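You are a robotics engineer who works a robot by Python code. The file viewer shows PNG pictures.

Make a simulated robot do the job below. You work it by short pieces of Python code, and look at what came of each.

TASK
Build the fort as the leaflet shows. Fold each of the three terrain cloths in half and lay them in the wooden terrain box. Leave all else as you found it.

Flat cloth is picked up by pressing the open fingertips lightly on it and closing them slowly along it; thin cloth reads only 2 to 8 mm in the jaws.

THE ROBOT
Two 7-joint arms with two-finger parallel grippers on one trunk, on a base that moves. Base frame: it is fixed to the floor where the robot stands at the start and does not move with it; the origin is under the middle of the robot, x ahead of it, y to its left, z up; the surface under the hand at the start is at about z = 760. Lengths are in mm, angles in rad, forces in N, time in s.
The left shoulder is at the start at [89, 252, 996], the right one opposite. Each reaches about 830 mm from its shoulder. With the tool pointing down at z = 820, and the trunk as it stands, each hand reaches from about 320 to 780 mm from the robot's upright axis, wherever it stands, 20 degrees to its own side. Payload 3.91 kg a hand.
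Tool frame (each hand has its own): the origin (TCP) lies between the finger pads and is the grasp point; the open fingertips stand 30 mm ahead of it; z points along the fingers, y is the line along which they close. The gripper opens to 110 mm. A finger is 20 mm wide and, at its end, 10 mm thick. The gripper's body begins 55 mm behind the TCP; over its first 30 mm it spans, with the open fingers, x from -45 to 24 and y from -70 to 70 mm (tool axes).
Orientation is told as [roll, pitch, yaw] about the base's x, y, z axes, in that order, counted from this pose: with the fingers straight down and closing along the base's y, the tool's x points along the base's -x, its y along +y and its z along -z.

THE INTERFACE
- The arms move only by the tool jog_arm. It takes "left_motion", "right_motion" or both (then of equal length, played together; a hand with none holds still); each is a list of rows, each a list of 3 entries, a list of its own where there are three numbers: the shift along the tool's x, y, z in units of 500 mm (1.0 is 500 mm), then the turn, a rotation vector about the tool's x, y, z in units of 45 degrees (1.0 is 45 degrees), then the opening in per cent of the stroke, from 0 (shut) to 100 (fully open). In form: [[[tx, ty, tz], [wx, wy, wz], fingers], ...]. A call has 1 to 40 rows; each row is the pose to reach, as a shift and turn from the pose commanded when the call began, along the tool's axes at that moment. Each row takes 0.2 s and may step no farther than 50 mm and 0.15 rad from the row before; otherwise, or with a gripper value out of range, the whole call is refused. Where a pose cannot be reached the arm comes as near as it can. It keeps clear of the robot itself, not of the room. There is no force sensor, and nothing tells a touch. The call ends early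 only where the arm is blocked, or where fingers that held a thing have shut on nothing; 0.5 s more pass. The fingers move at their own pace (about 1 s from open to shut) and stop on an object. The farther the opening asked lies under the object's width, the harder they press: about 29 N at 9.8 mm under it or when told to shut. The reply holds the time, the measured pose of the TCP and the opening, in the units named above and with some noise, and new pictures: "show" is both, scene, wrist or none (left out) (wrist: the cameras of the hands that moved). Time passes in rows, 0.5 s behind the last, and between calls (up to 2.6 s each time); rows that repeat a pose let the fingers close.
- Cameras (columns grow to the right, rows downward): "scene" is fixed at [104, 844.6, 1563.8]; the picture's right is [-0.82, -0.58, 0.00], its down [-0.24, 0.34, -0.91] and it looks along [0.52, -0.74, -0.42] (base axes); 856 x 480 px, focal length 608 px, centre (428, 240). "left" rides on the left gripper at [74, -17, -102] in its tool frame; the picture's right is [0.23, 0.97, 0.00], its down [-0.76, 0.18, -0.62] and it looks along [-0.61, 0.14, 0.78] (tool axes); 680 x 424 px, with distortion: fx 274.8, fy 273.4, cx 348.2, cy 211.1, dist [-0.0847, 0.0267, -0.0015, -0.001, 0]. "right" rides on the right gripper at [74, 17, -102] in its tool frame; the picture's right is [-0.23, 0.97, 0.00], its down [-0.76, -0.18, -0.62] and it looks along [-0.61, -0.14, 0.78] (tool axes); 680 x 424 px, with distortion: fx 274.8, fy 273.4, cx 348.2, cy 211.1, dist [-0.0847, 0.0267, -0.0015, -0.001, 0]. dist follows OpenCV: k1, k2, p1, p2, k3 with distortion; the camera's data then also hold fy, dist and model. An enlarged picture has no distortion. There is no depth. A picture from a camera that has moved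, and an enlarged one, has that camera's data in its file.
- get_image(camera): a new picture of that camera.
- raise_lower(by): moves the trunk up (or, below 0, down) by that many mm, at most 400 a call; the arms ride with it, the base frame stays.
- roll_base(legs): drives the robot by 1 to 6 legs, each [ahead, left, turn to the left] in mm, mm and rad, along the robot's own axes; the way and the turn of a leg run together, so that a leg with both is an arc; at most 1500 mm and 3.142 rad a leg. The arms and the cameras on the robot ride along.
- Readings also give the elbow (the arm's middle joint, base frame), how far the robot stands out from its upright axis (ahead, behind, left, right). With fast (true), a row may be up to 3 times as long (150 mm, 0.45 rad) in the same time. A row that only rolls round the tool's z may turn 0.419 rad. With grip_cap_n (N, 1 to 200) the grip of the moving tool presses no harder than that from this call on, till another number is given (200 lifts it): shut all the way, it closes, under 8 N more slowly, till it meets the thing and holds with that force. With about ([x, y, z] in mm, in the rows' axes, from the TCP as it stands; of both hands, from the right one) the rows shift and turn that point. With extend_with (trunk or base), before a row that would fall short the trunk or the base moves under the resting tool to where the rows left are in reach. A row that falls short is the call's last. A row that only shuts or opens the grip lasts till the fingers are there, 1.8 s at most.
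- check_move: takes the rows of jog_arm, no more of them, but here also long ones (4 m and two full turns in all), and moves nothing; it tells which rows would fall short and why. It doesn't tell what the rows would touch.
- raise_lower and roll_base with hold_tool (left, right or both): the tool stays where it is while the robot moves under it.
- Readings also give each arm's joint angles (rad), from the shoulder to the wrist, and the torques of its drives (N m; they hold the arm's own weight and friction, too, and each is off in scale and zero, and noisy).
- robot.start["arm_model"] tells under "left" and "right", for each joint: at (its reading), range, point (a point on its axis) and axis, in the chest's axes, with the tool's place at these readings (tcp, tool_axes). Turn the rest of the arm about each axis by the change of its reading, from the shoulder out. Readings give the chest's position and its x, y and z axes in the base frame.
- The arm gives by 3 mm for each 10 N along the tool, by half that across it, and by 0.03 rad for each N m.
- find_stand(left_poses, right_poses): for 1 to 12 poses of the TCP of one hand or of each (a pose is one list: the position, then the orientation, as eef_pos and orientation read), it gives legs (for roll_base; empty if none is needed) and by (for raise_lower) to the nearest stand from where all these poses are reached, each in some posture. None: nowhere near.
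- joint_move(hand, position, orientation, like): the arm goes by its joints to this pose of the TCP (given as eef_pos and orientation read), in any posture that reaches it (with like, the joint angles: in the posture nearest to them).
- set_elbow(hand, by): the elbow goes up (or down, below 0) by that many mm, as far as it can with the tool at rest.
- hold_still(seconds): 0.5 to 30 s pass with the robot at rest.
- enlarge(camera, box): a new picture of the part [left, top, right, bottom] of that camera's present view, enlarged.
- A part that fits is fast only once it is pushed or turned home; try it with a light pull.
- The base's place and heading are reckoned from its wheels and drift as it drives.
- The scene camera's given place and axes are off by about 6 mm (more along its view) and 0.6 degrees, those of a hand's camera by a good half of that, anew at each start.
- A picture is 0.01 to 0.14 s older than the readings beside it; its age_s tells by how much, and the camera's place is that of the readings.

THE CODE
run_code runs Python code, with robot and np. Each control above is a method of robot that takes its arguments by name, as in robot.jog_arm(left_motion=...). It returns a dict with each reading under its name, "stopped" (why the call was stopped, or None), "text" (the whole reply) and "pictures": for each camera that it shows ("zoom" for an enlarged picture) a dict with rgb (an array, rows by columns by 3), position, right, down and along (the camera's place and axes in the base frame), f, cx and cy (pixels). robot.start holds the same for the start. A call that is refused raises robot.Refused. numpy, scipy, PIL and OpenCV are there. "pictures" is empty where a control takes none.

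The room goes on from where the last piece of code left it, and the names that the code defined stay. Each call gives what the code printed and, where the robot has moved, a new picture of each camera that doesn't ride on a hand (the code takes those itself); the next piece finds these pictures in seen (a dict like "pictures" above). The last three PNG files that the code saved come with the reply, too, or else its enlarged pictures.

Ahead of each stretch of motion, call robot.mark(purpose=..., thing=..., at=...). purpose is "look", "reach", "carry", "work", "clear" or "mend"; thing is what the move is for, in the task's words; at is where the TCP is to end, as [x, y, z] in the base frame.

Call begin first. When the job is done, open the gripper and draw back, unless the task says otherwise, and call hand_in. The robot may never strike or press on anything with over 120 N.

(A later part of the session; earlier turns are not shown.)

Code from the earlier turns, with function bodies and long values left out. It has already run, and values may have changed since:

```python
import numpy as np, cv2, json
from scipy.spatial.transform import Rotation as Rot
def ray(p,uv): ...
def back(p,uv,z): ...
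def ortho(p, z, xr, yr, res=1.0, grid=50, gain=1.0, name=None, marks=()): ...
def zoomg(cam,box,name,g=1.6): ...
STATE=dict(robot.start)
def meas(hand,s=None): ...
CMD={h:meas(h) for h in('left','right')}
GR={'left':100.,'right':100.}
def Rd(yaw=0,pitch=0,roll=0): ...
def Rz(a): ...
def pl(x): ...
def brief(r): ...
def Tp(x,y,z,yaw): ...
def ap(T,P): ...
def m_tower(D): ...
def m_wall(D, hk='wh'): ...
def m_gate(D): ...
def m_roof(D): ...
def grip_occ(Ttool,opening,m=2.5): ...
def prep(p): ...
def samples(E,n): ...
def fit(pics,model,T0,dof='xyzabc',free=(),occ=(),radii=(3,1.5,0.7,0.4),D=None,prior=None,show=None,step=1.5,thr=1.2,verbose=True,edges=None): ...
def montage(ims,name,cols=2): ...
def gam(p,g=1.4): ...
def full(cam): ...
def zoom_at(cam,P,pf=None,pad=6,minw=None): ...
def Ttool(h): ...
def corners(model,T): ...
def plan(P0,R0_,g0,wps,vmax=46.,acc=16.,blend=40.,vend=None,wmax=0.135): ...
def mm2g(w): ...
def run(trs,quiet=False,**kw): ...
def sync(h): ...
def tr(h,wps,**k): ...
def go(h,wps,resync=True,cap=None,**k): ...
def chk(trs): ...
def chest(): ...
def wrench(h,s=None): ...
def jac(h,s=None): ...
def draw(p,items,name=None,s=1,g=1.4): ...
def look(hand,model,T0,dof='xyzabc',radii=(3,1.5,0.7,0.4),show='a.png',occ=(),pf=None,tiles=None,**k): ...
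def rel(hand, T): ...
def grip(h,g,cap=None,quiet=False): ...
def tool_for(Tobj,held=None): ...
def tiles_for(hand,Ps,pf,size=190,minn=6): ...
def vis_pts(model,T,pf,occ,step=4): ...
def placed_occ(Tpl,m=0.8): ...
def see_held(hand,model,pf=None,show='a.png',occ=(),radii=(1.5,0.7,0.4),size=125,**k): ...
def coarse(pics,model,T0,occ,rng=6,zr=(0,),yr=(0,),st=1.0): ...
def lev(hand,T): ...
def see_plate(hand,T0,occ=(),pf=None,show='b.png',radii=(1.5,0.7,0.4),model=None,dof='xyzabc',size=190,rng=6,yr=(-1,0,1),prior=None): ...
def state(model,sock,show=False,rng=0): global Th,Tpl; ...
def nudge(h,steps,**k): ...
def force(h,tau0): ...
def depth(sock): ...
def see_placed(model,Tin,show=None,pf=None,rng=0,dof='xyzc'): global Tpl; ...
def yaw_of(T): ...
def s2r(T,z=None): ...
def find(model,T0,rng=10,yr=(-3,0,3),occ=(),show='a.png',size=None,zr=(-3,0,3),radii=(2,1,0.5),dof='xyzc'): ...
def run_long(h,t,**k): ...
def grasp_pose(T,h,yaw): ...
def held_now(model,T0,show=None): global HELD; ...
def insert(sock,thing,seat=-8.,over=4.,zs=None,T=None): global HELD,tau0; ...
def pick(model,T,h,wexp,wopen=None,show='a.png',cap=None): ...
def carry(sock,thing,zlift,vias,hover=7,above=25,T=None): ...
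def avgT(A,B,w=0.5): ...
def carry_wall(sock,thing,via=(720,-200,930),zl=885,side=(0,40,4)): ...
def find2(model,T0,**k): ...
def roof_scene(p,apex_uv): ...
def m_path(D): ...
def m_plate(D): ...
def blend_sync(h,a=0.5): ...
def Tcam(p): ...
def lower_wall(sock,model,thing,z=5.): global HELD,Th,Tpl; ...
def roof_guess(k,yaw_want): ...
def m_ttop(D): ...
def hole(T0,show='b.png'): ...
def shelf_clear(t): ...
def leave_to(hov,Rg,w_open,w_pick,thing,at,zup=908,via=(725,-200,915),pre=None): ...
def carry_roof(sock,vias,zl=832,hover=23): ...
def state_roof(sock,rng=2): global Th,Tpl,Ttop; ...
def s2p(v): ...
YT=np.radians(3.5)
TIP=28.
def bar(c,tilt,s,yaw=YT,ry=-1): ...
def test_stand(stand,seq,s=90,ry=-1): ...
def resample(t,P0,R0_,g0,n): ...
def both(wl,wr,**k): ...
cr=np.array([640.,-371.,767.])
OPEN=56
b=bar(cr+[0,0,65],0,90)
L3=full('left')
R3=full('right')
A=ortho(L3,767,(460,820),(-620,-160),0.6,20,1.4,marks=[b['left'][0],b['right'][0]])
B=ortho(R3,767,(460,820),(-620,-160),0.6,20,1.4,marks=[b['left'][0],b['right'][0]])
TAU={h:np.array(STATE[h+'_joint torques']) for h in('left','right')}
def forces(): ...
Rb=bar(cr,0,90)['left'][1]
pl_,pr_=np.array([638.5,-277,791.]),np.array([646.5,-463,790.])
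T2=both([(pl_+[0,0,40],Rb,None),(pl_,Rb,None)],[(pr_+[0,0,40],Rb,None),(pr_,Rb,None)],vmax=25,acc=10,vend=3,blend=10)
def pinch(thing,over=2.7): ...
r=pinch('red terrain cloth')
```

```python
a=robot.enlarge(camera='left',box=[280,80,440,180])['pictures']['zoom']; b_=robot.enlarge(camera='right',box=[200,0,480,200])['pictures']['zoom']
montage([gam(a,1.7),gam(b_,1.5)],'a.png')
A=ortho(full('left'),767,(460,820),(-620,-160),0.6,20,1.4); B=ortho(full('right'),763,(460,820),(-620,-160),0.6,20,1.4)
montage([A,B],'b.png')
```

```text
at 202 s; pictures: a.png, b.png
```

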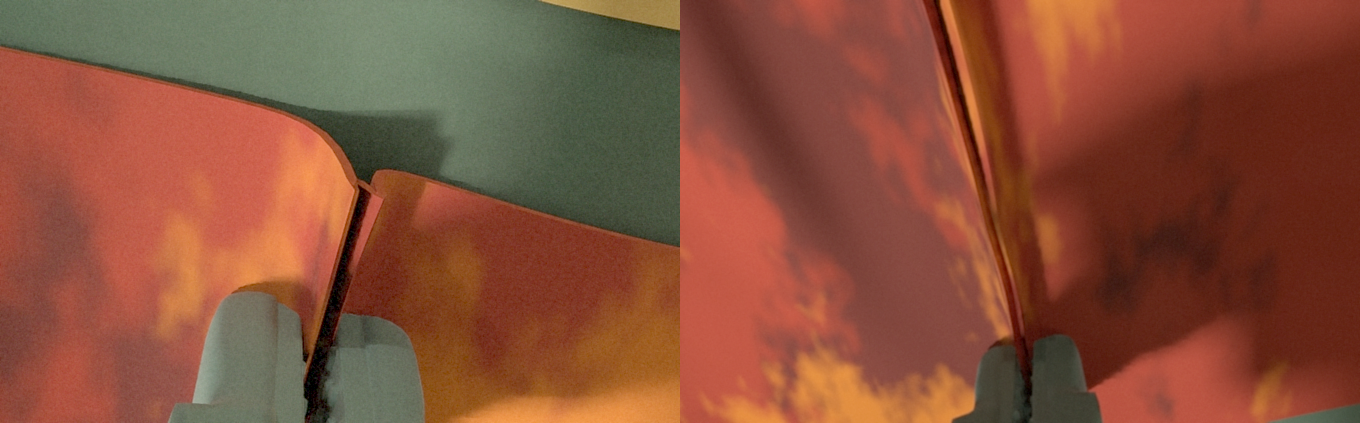

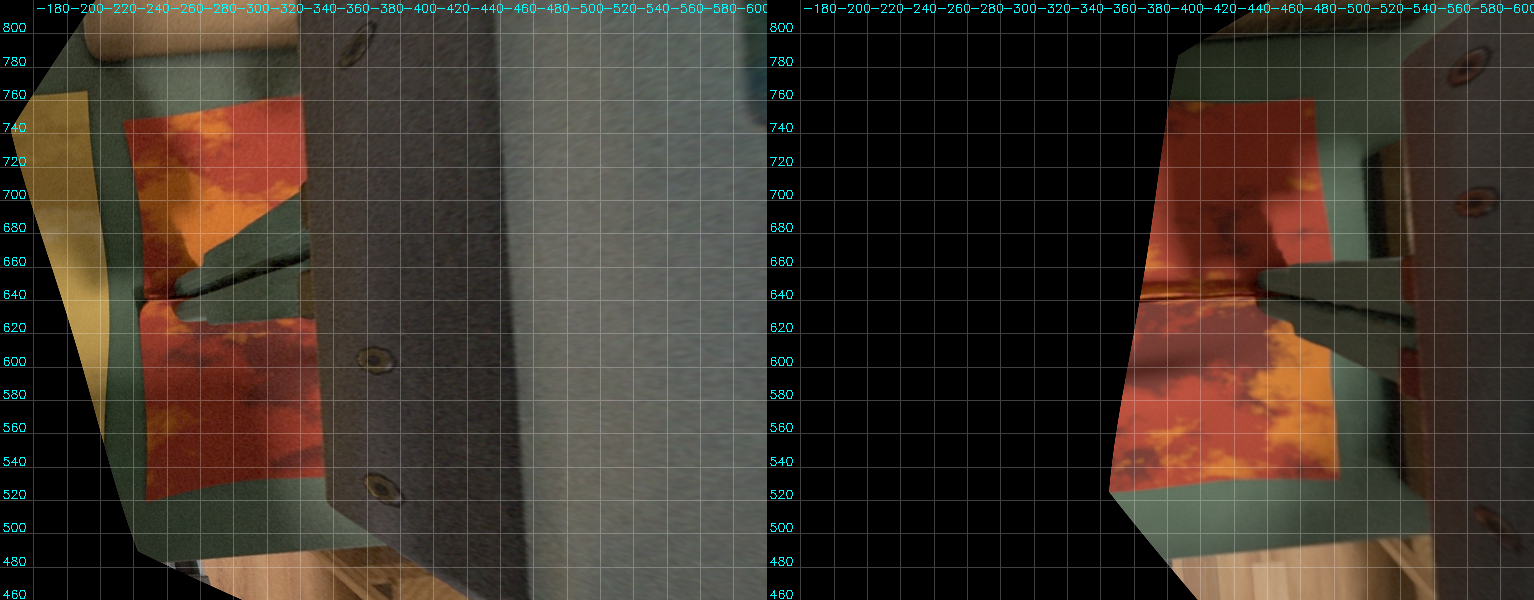

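```python
def set_bar():
    global BAR
    tips={h:meas(h)[0]+TIP*CMD[h][1][:,2] for h in('left','right')}
    for h in tips: tips[h][:2]=(CMD[h][0]+TIP*CMD[h][1][:,2])[:2]
    c=(tips['left']+tips['right'])/2; c[2]=767.   # 767 = on the flat cloth
    BAR=dict(off={h:tips[h]-c for h in tips},c=c.copy(),tilt=0.)
    print('bar',c,BAR['off'])
def bar_pose(h,c,tilt):
    R=Rz(YT)@Rot.from_euler('y',-np.radians(tilt)).as_matrix()@Rd(-np.pi/2)
    return np.array(c,float)+BAR['off'][h]-TIP*R[:,2],R
def bar_path(wps,g=None,**k):
    Ry=lambda a:Rot.from_euler('y',-np.radians(a)).as_matrix()
    t=plan(BAR['c'],Ry(BAR['tilt']),GR['left'],[(c,None if a is None else Ry(a),g) for c,a in wps],**k)
    seq=[(P,-np.degrees(Rot.from_matrix(R).as_rotvec()[1]),gg) for P,R,gg in t]
    return seq
def bar_rows(seq): return {h:[bar_pose(h,c,a)+(gg,) for c,a,gg in seq] for h in('left','right')}
def bar_run(seq,check=True,**k):
    T=bar_rows(seq)
    if check:
        c=chk(T); sc=min(shelf_clear(T[h]) for h in T); print(len(seq),c,'shelf',sc); assert c.startswith('every') and sc>0
    r=run(T,**k); BAR['c']=np.array(seq[-1][0]); BAR['tilt']=seq[-1][1]
    print('elbows',STATE['left_elbow'],STATE['right_elbow'],'q7',STATE['left_joint angles'][6],STATE['right_joint angles'][6]); return r
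set_bar(); c=BAR['c']
seq=bar_path([(c+[0,0,120],0),(c+[35,2,170],18)],vmax=22,acc=7,blend=30)
robot.mark(purpose='work',thing='red terrain cloth',at=bar_pose('left',seq[-1][0],18)[0].tolist())
r=bar_run(seq)
montage([gam(full('left')),gam(full('right'))],'c.png')
zoomg('scene',[430,200,640,350],'a.png');
```

```text
bar [ 642.5 -370.   767. ] {'left': array([-4. , 93. ,  0.9]), 'right': array([  4. , -93. ,  -2.4])}
12 every row is in reach shelf 143.5
left t 204.6 n 12 pos [ 665.3 -275.4  965. ] ori(deg) [ 17.88  -0.17 -86.69] open 2.9 err [0.4 0.1 0.5] [-0.18  0.11 -0.19] 
right t 204.6 n 12 pos [ 673.  -460.8  961.1] ori(deg) [ 17.82  -0.29 -86.57] open 2.9 err [ 0.1  0.7 -0.1] [-0.3   0.16 -0.07] 
elbows [572.9, 24.3, 1094.9] [518.0, -754.0, 1107.0] q7 -0.003 2.838
at 205 s; pictures: scene, c.png, a.png
```

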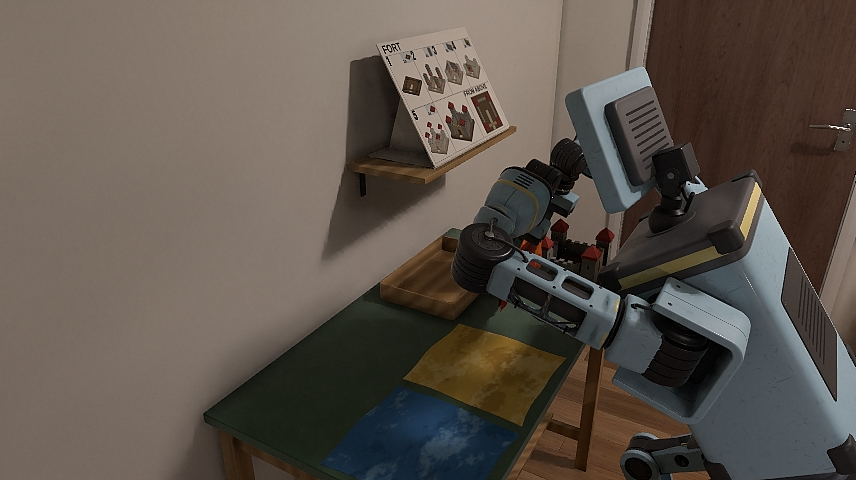

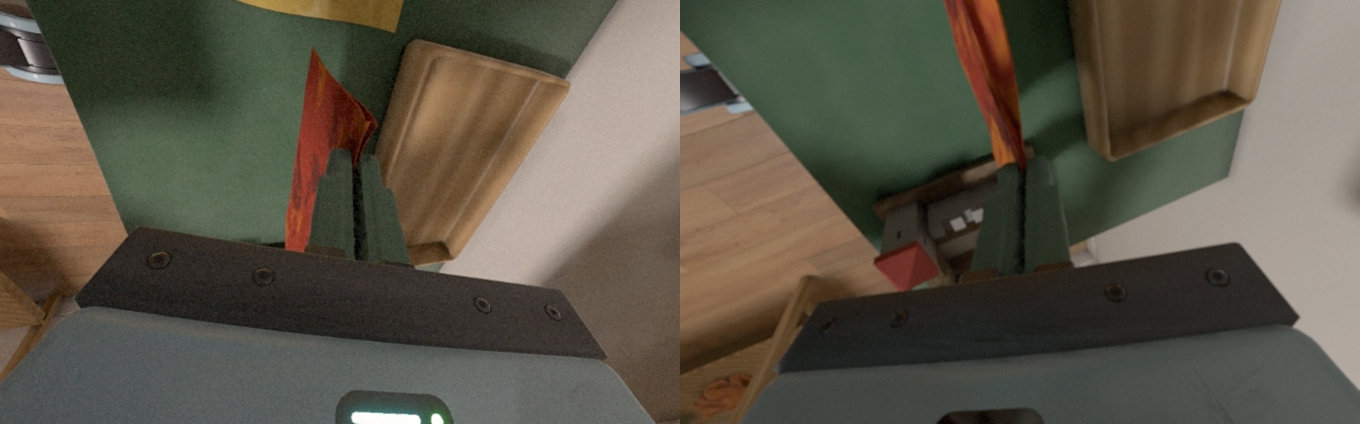

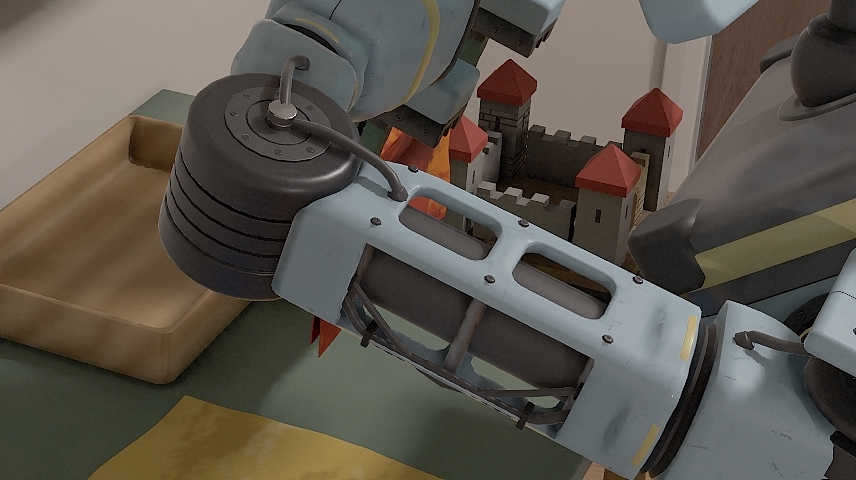

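```python
pz=robot.enlarge(camera='scene',box=[430,200,640,350])['pictures']['zoom']
for uv in((319,358),(309,344)):
    d=ray(pz,[uv])[0]; t_=(-245-pz['position'][1])/d[1]; print('corner (scene frame)',(pz['position']+t_*d).round(0))
L4=full('left');R4=full('right')
zl=robot.enlarge(camera='left',box=[280,20,620,280])['pictures']['zoom']; zr=robot.enlarge(camera='right',box=[330,0,620,180])['pictures']['zoom']
montage([ortho(zl,815,(740,1060),(-600,-160),0.6,20,1.4),ortho(zr,811,(740,1060),(-600,-160),0.6,20,1.4)],'a.png')
montage([gam(zl),gam(zr)],'b.png')
```

```text
corner (scene frame) [ 665. -245.  816.]
corner (scene frame) [ 674. -245.  824.]
at 206 s; pictures: a.png, b.png
```

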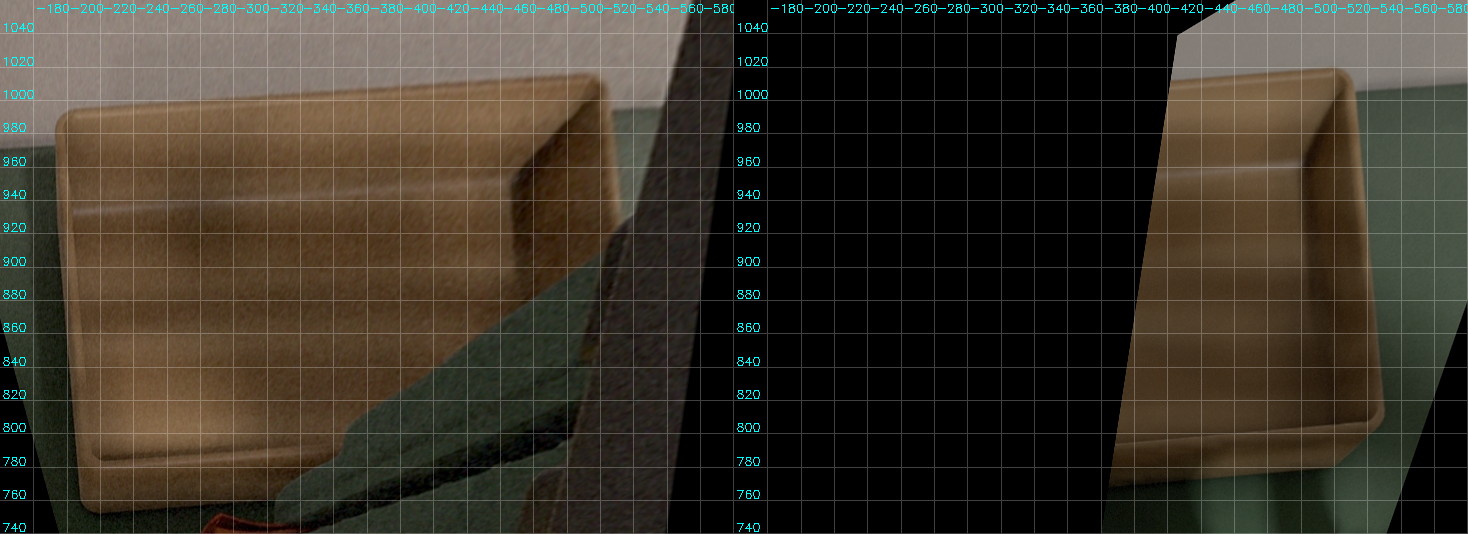

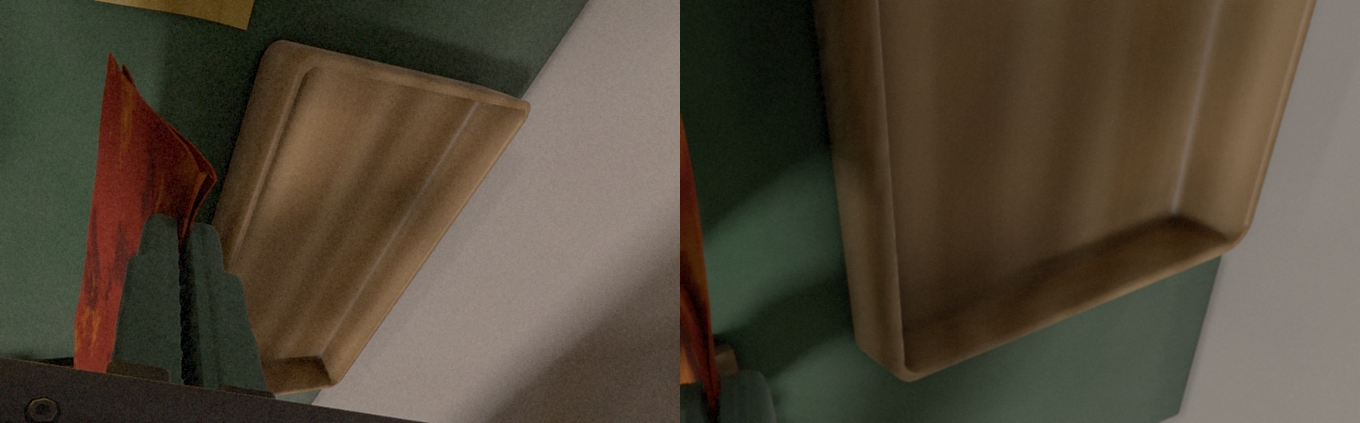

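```python
BOX=Tp(898,-369,0,np.radians(4.0))
def bp(x,z,y=0): return ap(BOX,[x,y,z])
def lay_seq(floor,first=(),ztip=14):
    s1=bar_path(list(first)+[(bp(-70,944),41),(bp(60,925),53),(bp(86,floor+130),53)],vmax=30,acc=8,vend=4,blend=45)
    keep=dict(BAR); BAR['c']=s1[-1][0]; BAR['tilt']=s1[-1][1]
    s2=bar_path([(bp(76,floor+108),51),(bp(15,floor+52),40),(bp(-36,floor+ztip),30)],vmax=14,acc=5,vend=4,blend=15)
    BAR.update(keep); return s1+s2
seq=lay_seq(772)
robot.mark(purpose='carry',thing='red terrain cloth',at=bar_pose('left',seq[-1][0],30)[0].tolist())
r=bar_run(seq); print(forces())
montage([gam(full('left')),gam(full('right'))],'c.png')
zoomg('scene',[360,200,570,330],'a.png');
```

```text
31 every row is in reach shelf 13.9
left t 212.5 n 31 pos [ 844.4 -279.8  811.7] ori(deg) [ 30.31  -0.11 -86.8 ] open 2.9 err [ 0.3 -0.4  0.6] [-0.1  -0.32 -0.3 ] 
right t 212.5 n 31 pos [ 851.1 -464.5  807.1] ori(deg) [ 29.91  -0.11 -86.4 ] open 2.7 err [-1.   0.9 -0.7] [-0.12  0.08  0.1 ] 
elbows [592.1, -20.0, 999.9] [572.0, -712.0, 1022.1] q7 -0.291 2.672
{'left': array([-1.9, -2.2, -2.7]), 'right': array([ 4.2,  5.3, -8. ])}
at 212 s; pictures: scene, c.png, a.png
```

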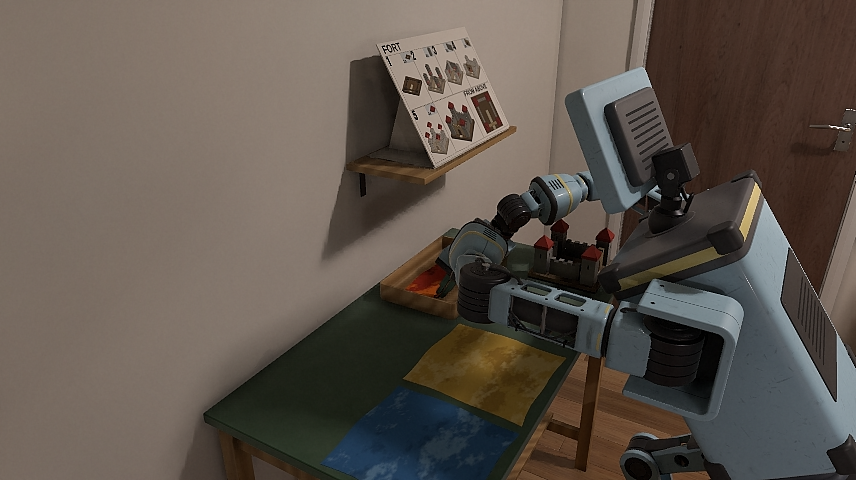

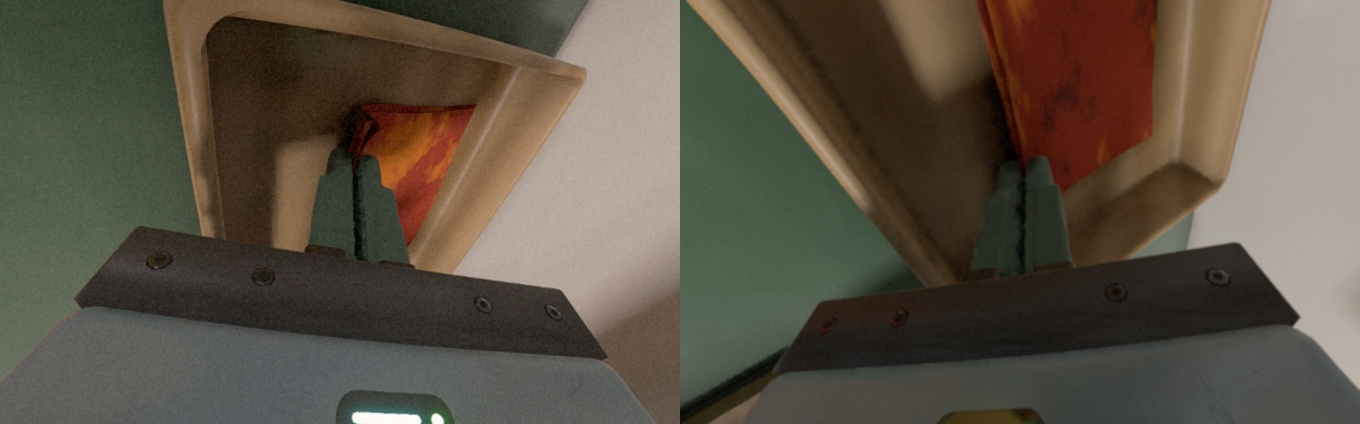

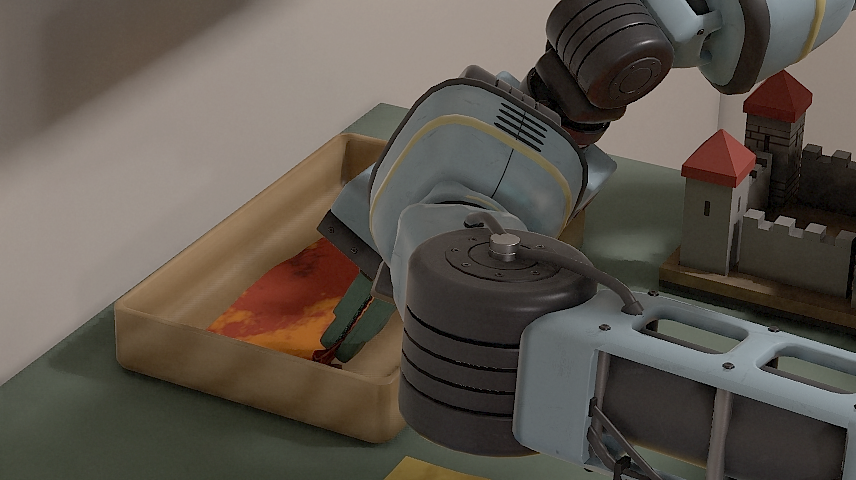

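```python
def release_seq(nxt,w_rel=22,w_end=None):
    c=BAR['c'].copy(); a=BAR['tilt']; ax=Rz(YT)@np.array([-np.sin(np.radians(a)),0,np.cos(np.radians(a))])
    s0=[(c,a,mm2g(w_rel)),(c+ax*3,a,mm2g(w_rel))]
    keep=dict(BAR); g0=GR['left']; BAR['c']=s0[-1][0]; GR['left']=mm2g(w_rel)
    Ry=lambda a:Rot.from_euler('y',-np.radians(a)).as_matrix()
    t=plan(BAR['c'],Ry(a),mm2g(w_rel),[(c+ax*30+[0,0,8],Ry(a),mm2g(w_rel)),(c+ax*60+[0,0,25],Ry(a-4),mm2g(w_rel))]+[(p,Ry(tl),mm2g(w_end or OPEN)) for p,tl in nxt],acc=10,blend=40)
    BAR.update(keep); GR['left']=g0
    return s0+[(P,-np.degrees(Rot.from_matrix(R).as_rotvec()[1]),gg) for P,R,gg in t]
cy=np.array([622.,-102.,767.])
seq=release_seq([((720,-270,875),10),(cy+[0,0,62],0)])
robot.mark(purpose='reach',thing='yellow terrain cloth',at=bar_pose('left',cy,0)[0].tolist())
r=bar_run(seq); blend_sync('left');blend_sync('right')
L3=full('left');R3=full('right')
A=ortho(L3,767,(440,800),(-340,120),0.6,20,1.4,marks=[CMD['left'][0],CMD['right'][0]]); B=ortho(R3,763,(440,800),(-340,120),0.6,20,1.4,marks=[CMD['left'][0],CMD['right'][0]])
montage([A,B],'b.png')
zoomg('scene',[370,225,520,320],'a.png');
```

```text
17 every row is in reach shelf 51.2
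left t 216.6 n 17 pos [617.8  -8.4 857.7] ori(deg) [  0.17  -0.11 -86.69] open 55.9 err [-0.2  0.6 -0.2] [-0.1  -0.18 -0.19] 
right t 216.6 n 17 pos [ 625.9 -194.6  854. ] ori(deg) [ -0.11  -0.23 -86.4 ] open 55.0 err [-0.1  0.4 -0.6] [-0.24  0.1   0.1 ] 
elbows [444.0, 245.1, 1012.0] [580.1, -479.1, 1152.1] q7 -0.445 3.009
at 217 s; pictures: scene, b.png, a.png
```

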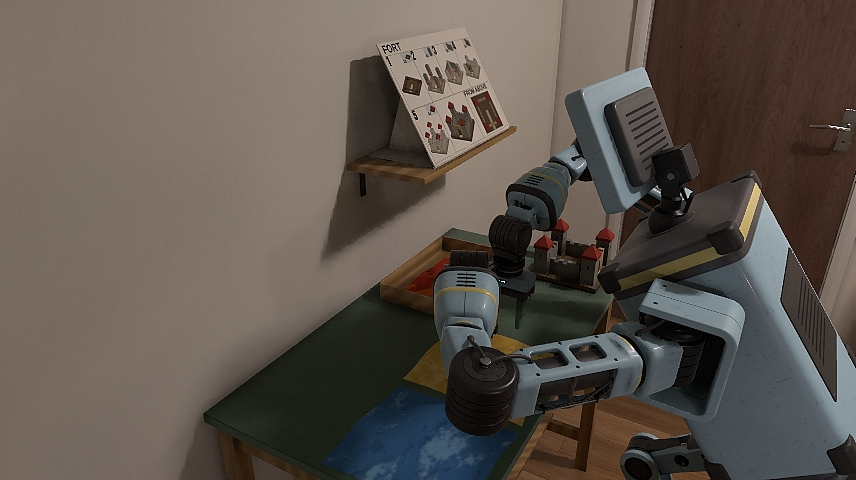

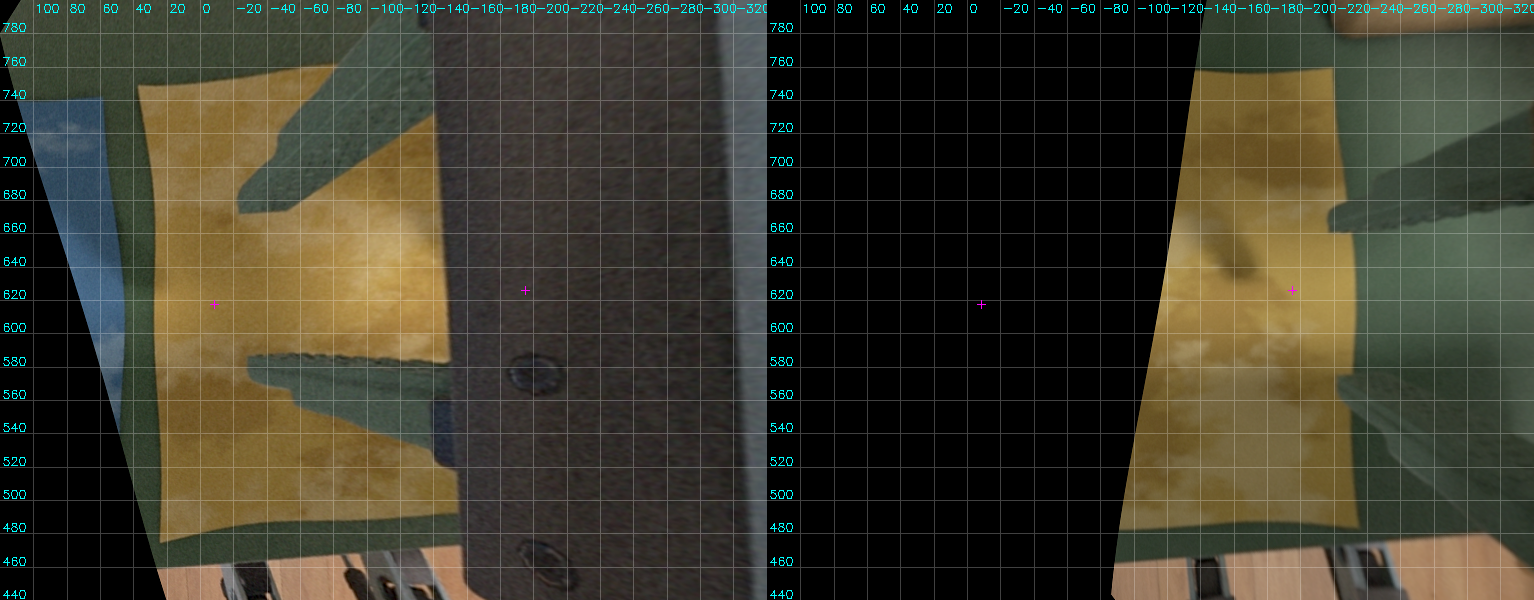

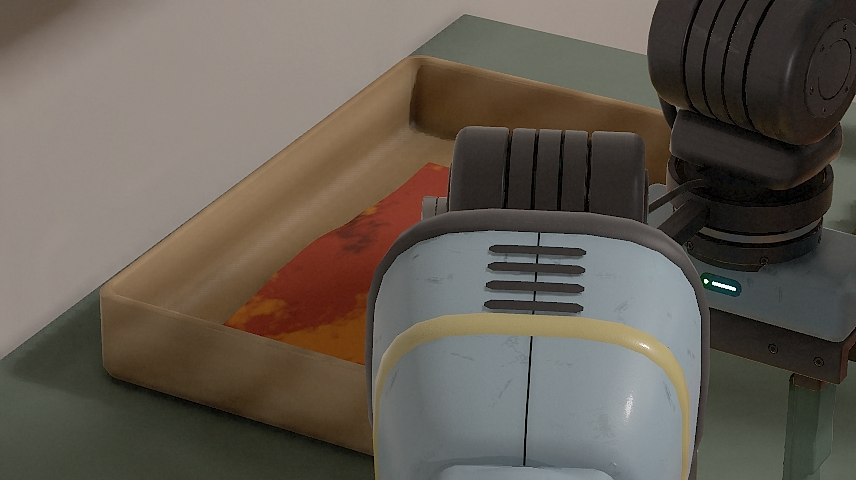

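```python
def touch(pl_,pr_,thing):
    global TAU
    TAU={h:np.array(STATE[h+'_joint torques']) for h in('left','right')}
    pl_=np.array(pl_,float);pr_=np.array(pr_,float)
    T2=both([(pl_+[0,0,40],Rb,None),(pl_,Rb,None)],[(pr_+[0,0,40],Rb,None),(pr_,Rb,None)],vmax=25,acc=10,vend=3,blend=10)
    c=chk(T2); print(c); assert c.startswith('every')
    robot.mark(purpose='reach',thing=thing,at=pl_.tolist())
    r=run(T2); print(forces(),STATE['right_joint angles'])
    return [meas(h)[0][2]-CMD[h][0][2] for h in('left','right')]
e=touch([616.5,-8,791],[624,-196,789],'yellow terrain cloth'); print(e)
if min(e)>1.2 and max(e)<9:
    r=pinch('yellow terrain cloth')
A=ortho(full('left'),767,(440,800),(-340,120),0.6,20,1.4); B=ortho(full('right'),763,(440,800),(-340,120),0.6,20,1.4)
montage([A,B],'b.png')
a=robot.enlarge(camera='left',box=[280,80,440,180])['pictures']['zoom']; b_=robot.enlarge(camera='right',box=[200,0,480,200])['pictures']['zoom']
montage([gam(a,1.3),gam(b_,1.3)],'a.png')
```

```text
every row is in reach
left t 218.2 n 7 pos [616.6  -8.  795.2] ori(deg) [  0.34  -0.11 -86.57] open 55.9 err [0.1 0.  4.2] [-0.09 -0.35 -0.07] 
right t 218.2 n 7 pos [ 623.1 -196.   791.6] ori(deg) [ -0.23  -0.11 -86.57] open 54.8 err [-0.9  0.   2.6] [-0.13  0.22 -0.07] 
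{'left': array([1.9, 0. , 9.2]), 'right': array([-0.3, -0.3,  7.7])} [2.697, -0.11, -2.15, 1.655, 2.124, -0.977, 3.009]
[np.float64(4.2000000000000455), np.float64(2.6000000000000227)]
left t 226.1 n 11 pos [616.3  -8.9 795.2] ori(deg) [  0.34  -0.17 -86.57] open 2.9 err [-0.2 -0.9  2.7] [-0.15 -0.35 -0.07] 
right t 226.1 n 11 pos [ 622.  -195.6  791.6] ori(deg) [ -0.23   0.   -86.4 ] open 8.8 err [-2.   0.4  2.7] [-0.01  0.23  0.1 ] 
{'left': array([ 4.4, -3.3,  3.8]), 'right': array([-2.8,  0.2,  8.8])}
at 226 s; pictures: scene, b.png, a.png
```

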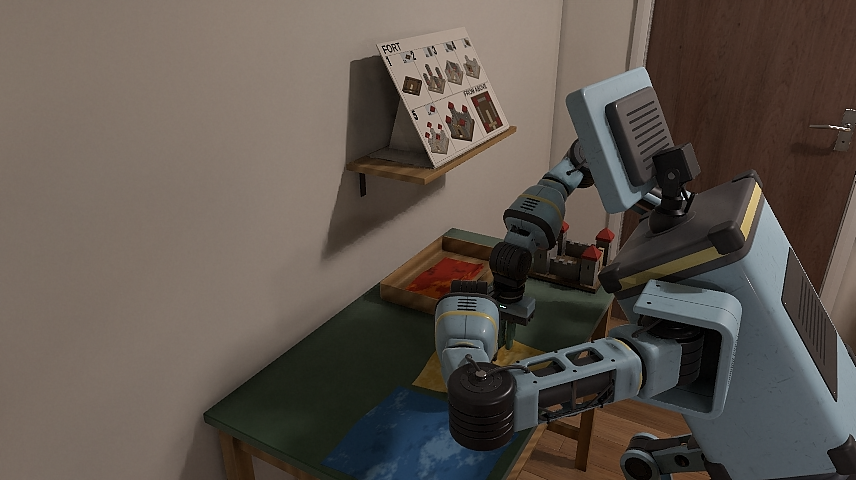

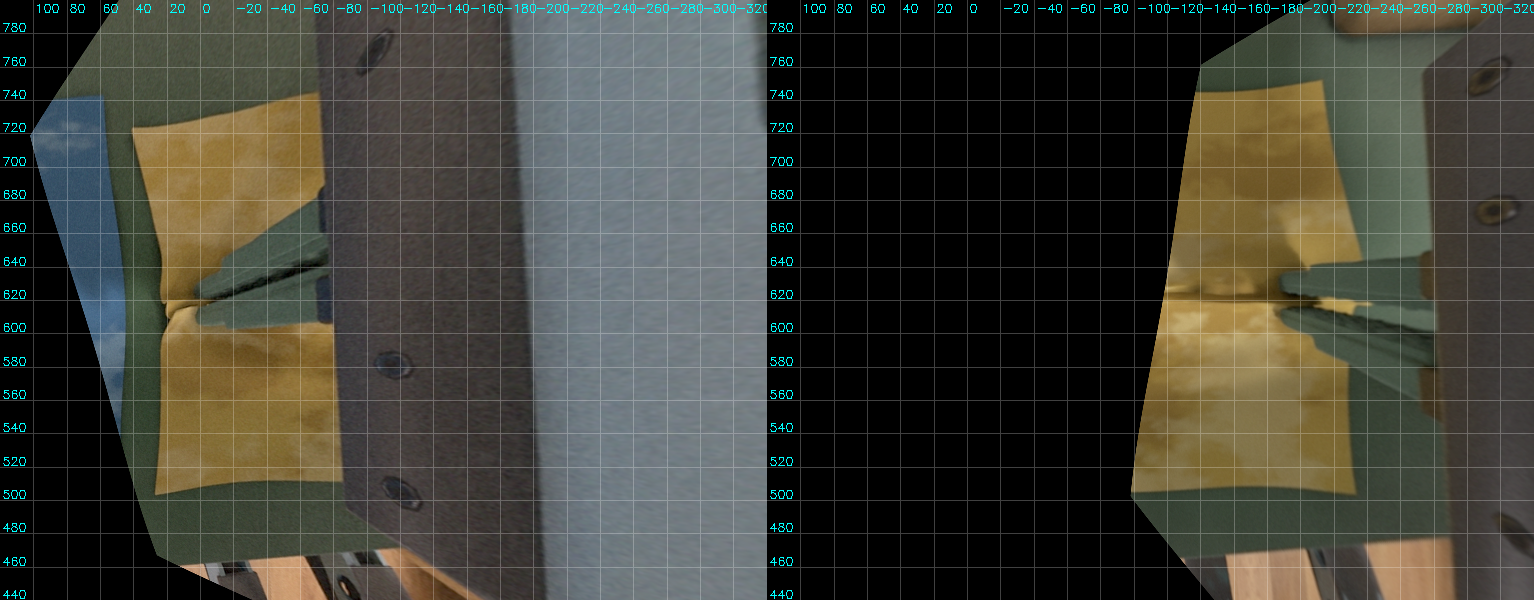

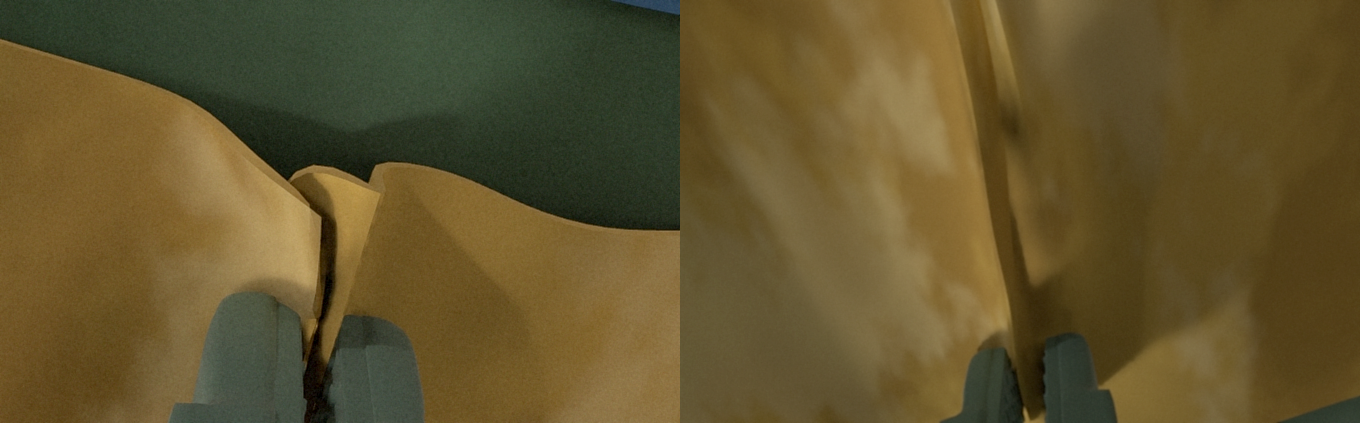

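```python
print(r['text'])
b_=robot.enlarge(camera='right',box=[285,135,400,207])['pictures']['zoom']
c_=robot.enlarge(camera='right',box=[260,130,440,290])['pictures']['zoom']
montage([gam(b_,1.6),gam(c_,1.6)],'a.png')
zoomg('scene',[370,225,512,305],'b.png');zoomg('scene',[440,290,582,370],'c.png');
```

```text
t: 226.1
left_eef_pos: [616.3, -8.9, 795.2]
left_orientation: [0.006, -0.003, -1.511]
left_opening: 2.9
left_joint angles: [2.136, 1.018, -1.543, 2.147, 1.531, -1.564, -0.443]
left_joint torques: [10.4, 1.0, 5.76, 0.39, -0.05, -0.27, -0.08]
left_elbow: [441.9, 247.0, 987.0]
right_eef_pos: [622.0, -195.6, 791.6]
right_orientation: [-0.004, 0.0, -1.508]
right_opening: 8.8
right_joint angles: [2.695, -0.11, -2.145, 1.656, 2.121, -0.977, 3.011]
right_joint torques: [14.06, 4.26, 3.36, -3.01, -0.44, 0.04, 0.08]
right_elbow: [580.9, -455.8, 1139.9]
left joints allow a turn about the tool's z of: [2.443, -3.316]
right joints allow a turn about the tool's z of: [0.0, -6.109]
trunk travel left (down, up): [-257.0, 257.0]
robot x, y, heading: [184.9, -285.8, 0.057]
stands out: [500.0, 320.0, 580.0, 310.0]
chest position: [257.0, -285.2, 1009.5]
chest axes: [[0.8094, 0.0502, -0.5851], [-0.0616, 0.9981, 0.0003], [0.584, 0.0358, 0.811]]
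at 226 s; pictures: a.png, b.png, c.png
```

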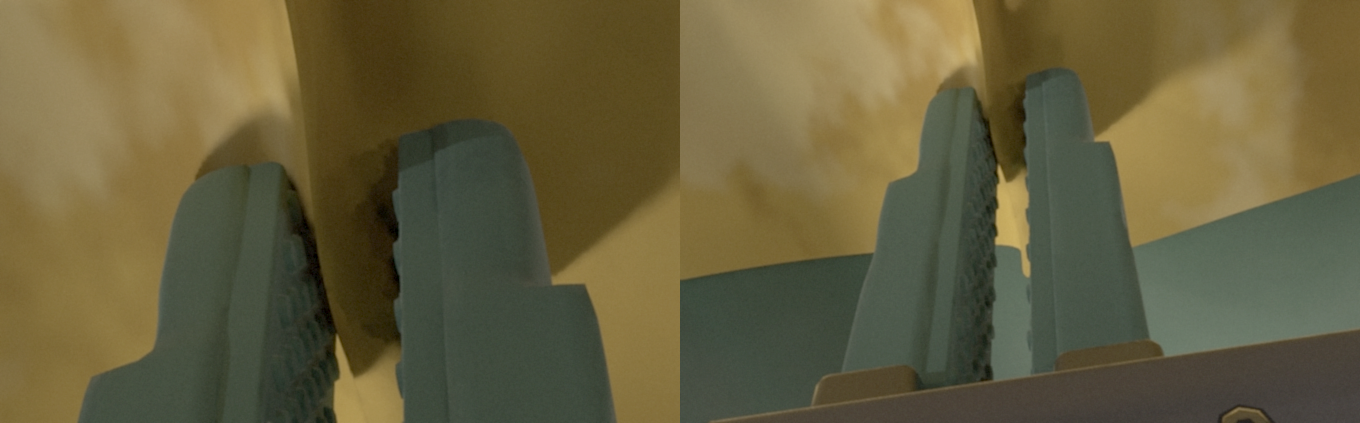

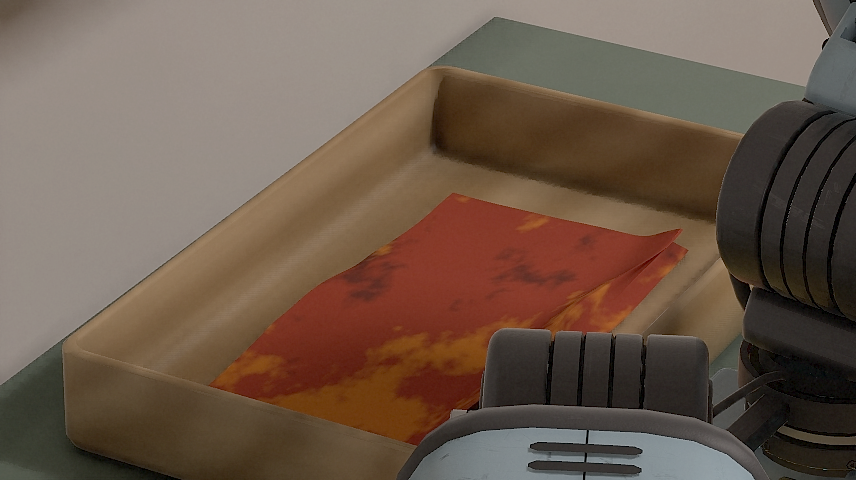

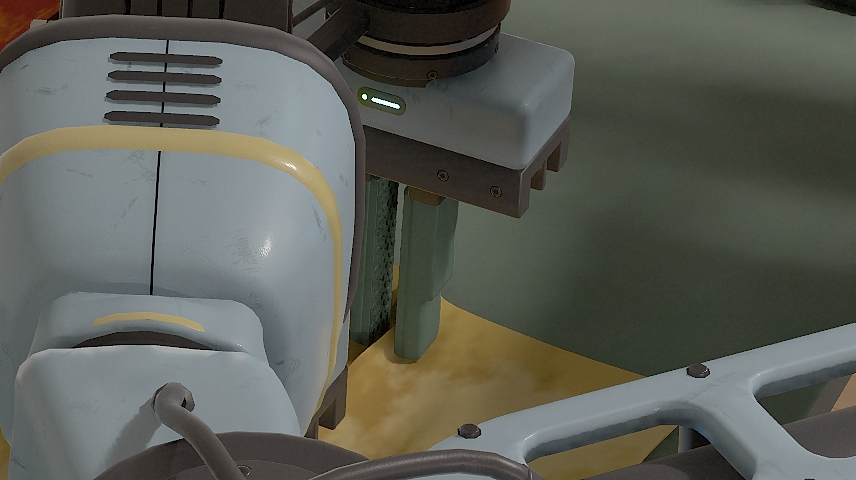

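```python
set_bar(); c=BAR['c']
robot.mark(purpose='work',thing='yellow terrain cloth',at=bar_pose('left',c+[0,0,15],0)[0].tolist())
seq=[(c+[0,0,z],0,0) for z in(-1,0.3,1.5,4,9,15)]
r=bar_run(seq)
c_=robot.enlarge(camera='right',box=[240,60,460,240])['pictures']['zoom']
a=robot.enlarge(camera='left',box=[250,60,470,240])['pictures']['zoom']
montage([gam(a,1.3),gam(c_,1.5)],'a.png')
```

```text
bar [ 620.25 -102.    767.  ] {'left': array([-3.75, 94.  ,  0.2 ]), 'right': array([  3.75, -94.  ,  -3.4 ])}
6 every row is in reach shelf 155.2
left t 227.9 n 6 pos [616.6  -8.1 810.3] ori(deg) [  0.    -0.11 -86.63] open 2.9 err [ 0.1 -0.1  0.1] [-0.11 -0.01 -0.13] 
right t 227.9 n 6 pos [ 623.1 -195.6  807. ] ori(deg) [  0.     0.11 -86.4 ] open 2.1 err [-0.9  0.4  0.4] [0.11 0.01 0.1 ] 
elbows [442.0, 246.9, 992.0] [578.1, -460.9, 1148.0] q7 -0.443 3.005
at 228 s; pictures: scene, a.png
```

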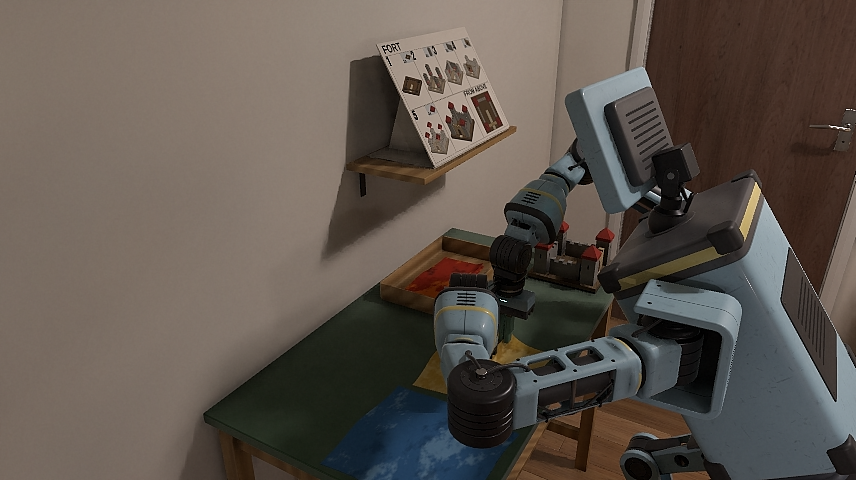

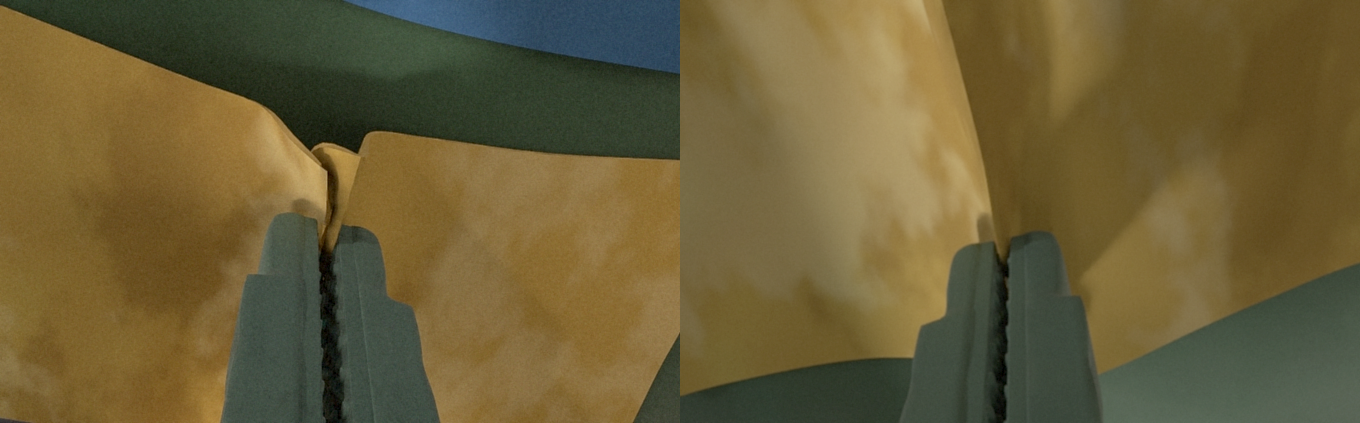

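```python
c=BAR['c']
seq=bar_path([(c+[0,0,125],0),(bp(-215,953),20)],vmax=28,acc=7,blend=40)
robot.mark(purpose='work',thing='yellow terrain cloth',at=bar_pose('left',seq[-1][0],20)[0].tolist())
r=bar_run(seq)
zl=robot.enlarge(camera='left',box=[250,10,620,290])['pictures']['zoom']; zr=robot.enlarge(camera='right',box=[250,0,620,230])['pictures']['zoom']
montage([gam(zl),gam(zr)],'b.png')
pz=zoomg('scene',[430,200,640,350],'a.png')
montage([ortho(zl,776,(740,1060),(-600,-160),0.6,20,1.4),ortho(zr,772,(740,1060),(-600,-160),0.6,20,1.4)],'c.png')
```

```text
20 every row is in reach shelf 154.1
left t 232.4 n 20 pos [ 670.7 -291.9  978.9] ori(deg) [ 20.    -0.23 -86.52] open 2.9 err [ 0.5 -1.3 -0.6] [-0.23 -0.01 -0.02] 
right t 232.4 n 20 pos [ 677.5 -478.3  975.7] ori(deg) [ 20.     0.11 -86.57] open 2.1 err [-0.2  0.3 -0.2] [ 0.11  0.01 -0.07] 
elbows [570.0, 8.0, 1110.0] [506.1, -768.0, 1103.0] q7 -0.005 2.793
at 233 s; pictures: scene, b.png, a.png, c.png
```

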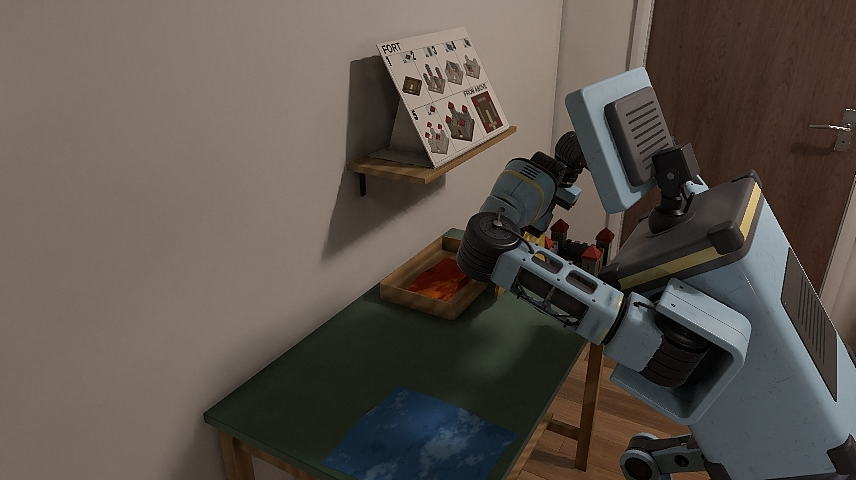

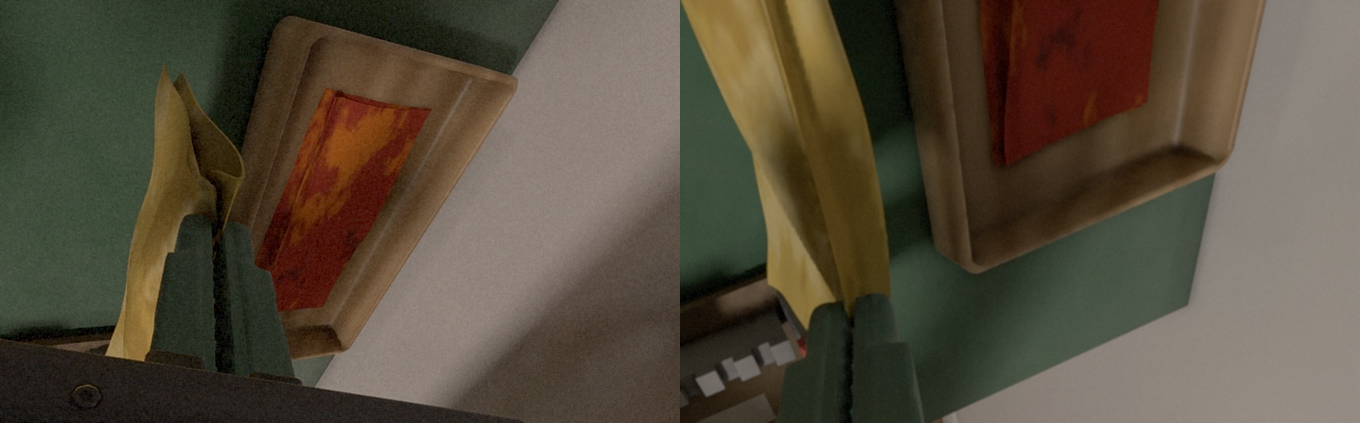

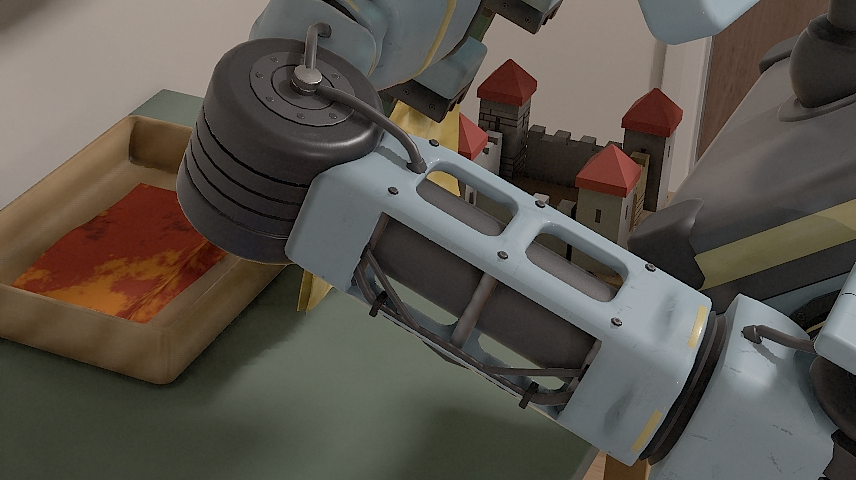

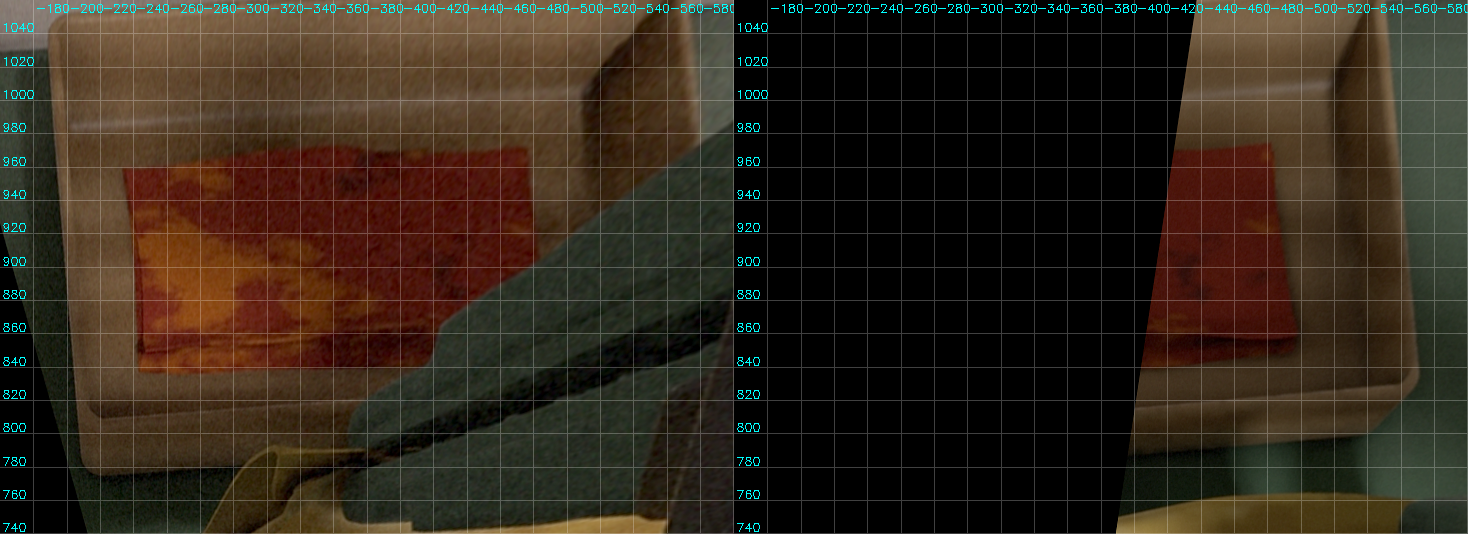

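```python
print('tips',[(meas(h)[0]+TIP*meas(h)[1][:,2]).round(0) for h in('left','right')])
for uv in((298,311),(308,311)):
    d=ray(pz,[uv])[0]; t_=(-262-pz['position'][1])/d[1]; print('corner (scene frame)',(pz['position']+t_*d).round(0))
print(back(zl,[(165,63),(181,72),(108,352)],842).round(0))
print(back(zr,[(88,283),(208,300),(72,150),(185,100)],832).round(0))
z2=robot.enlarge(camera='right',box=[240,0,420,200])['pictures']['zoom']
z3=robot.enlarge(camera='left',box=[280,30,420,200])['pictures']['zoom']
montage([gam(z3,1.5),gam(z2,1.5)],'a.png')
```

```text
tips [array([ 680., -291.,  953.]), array([ 687., -478.,  949.])]
corner (scene frame) [ 693. -262.  837.]
corner (scene frame) [ 685. -262.  840.]
[[ 684. -249.  842.]
 [ 694. -251.  842.]
 [ 684. -469.  842.]]
[[ 672. -504.  832.]
 [ 738. -537.  832.]
 [ 684. -441.  832.]
 [ 742. -432.  832.]]
at 233 s; pictures: a.png
```

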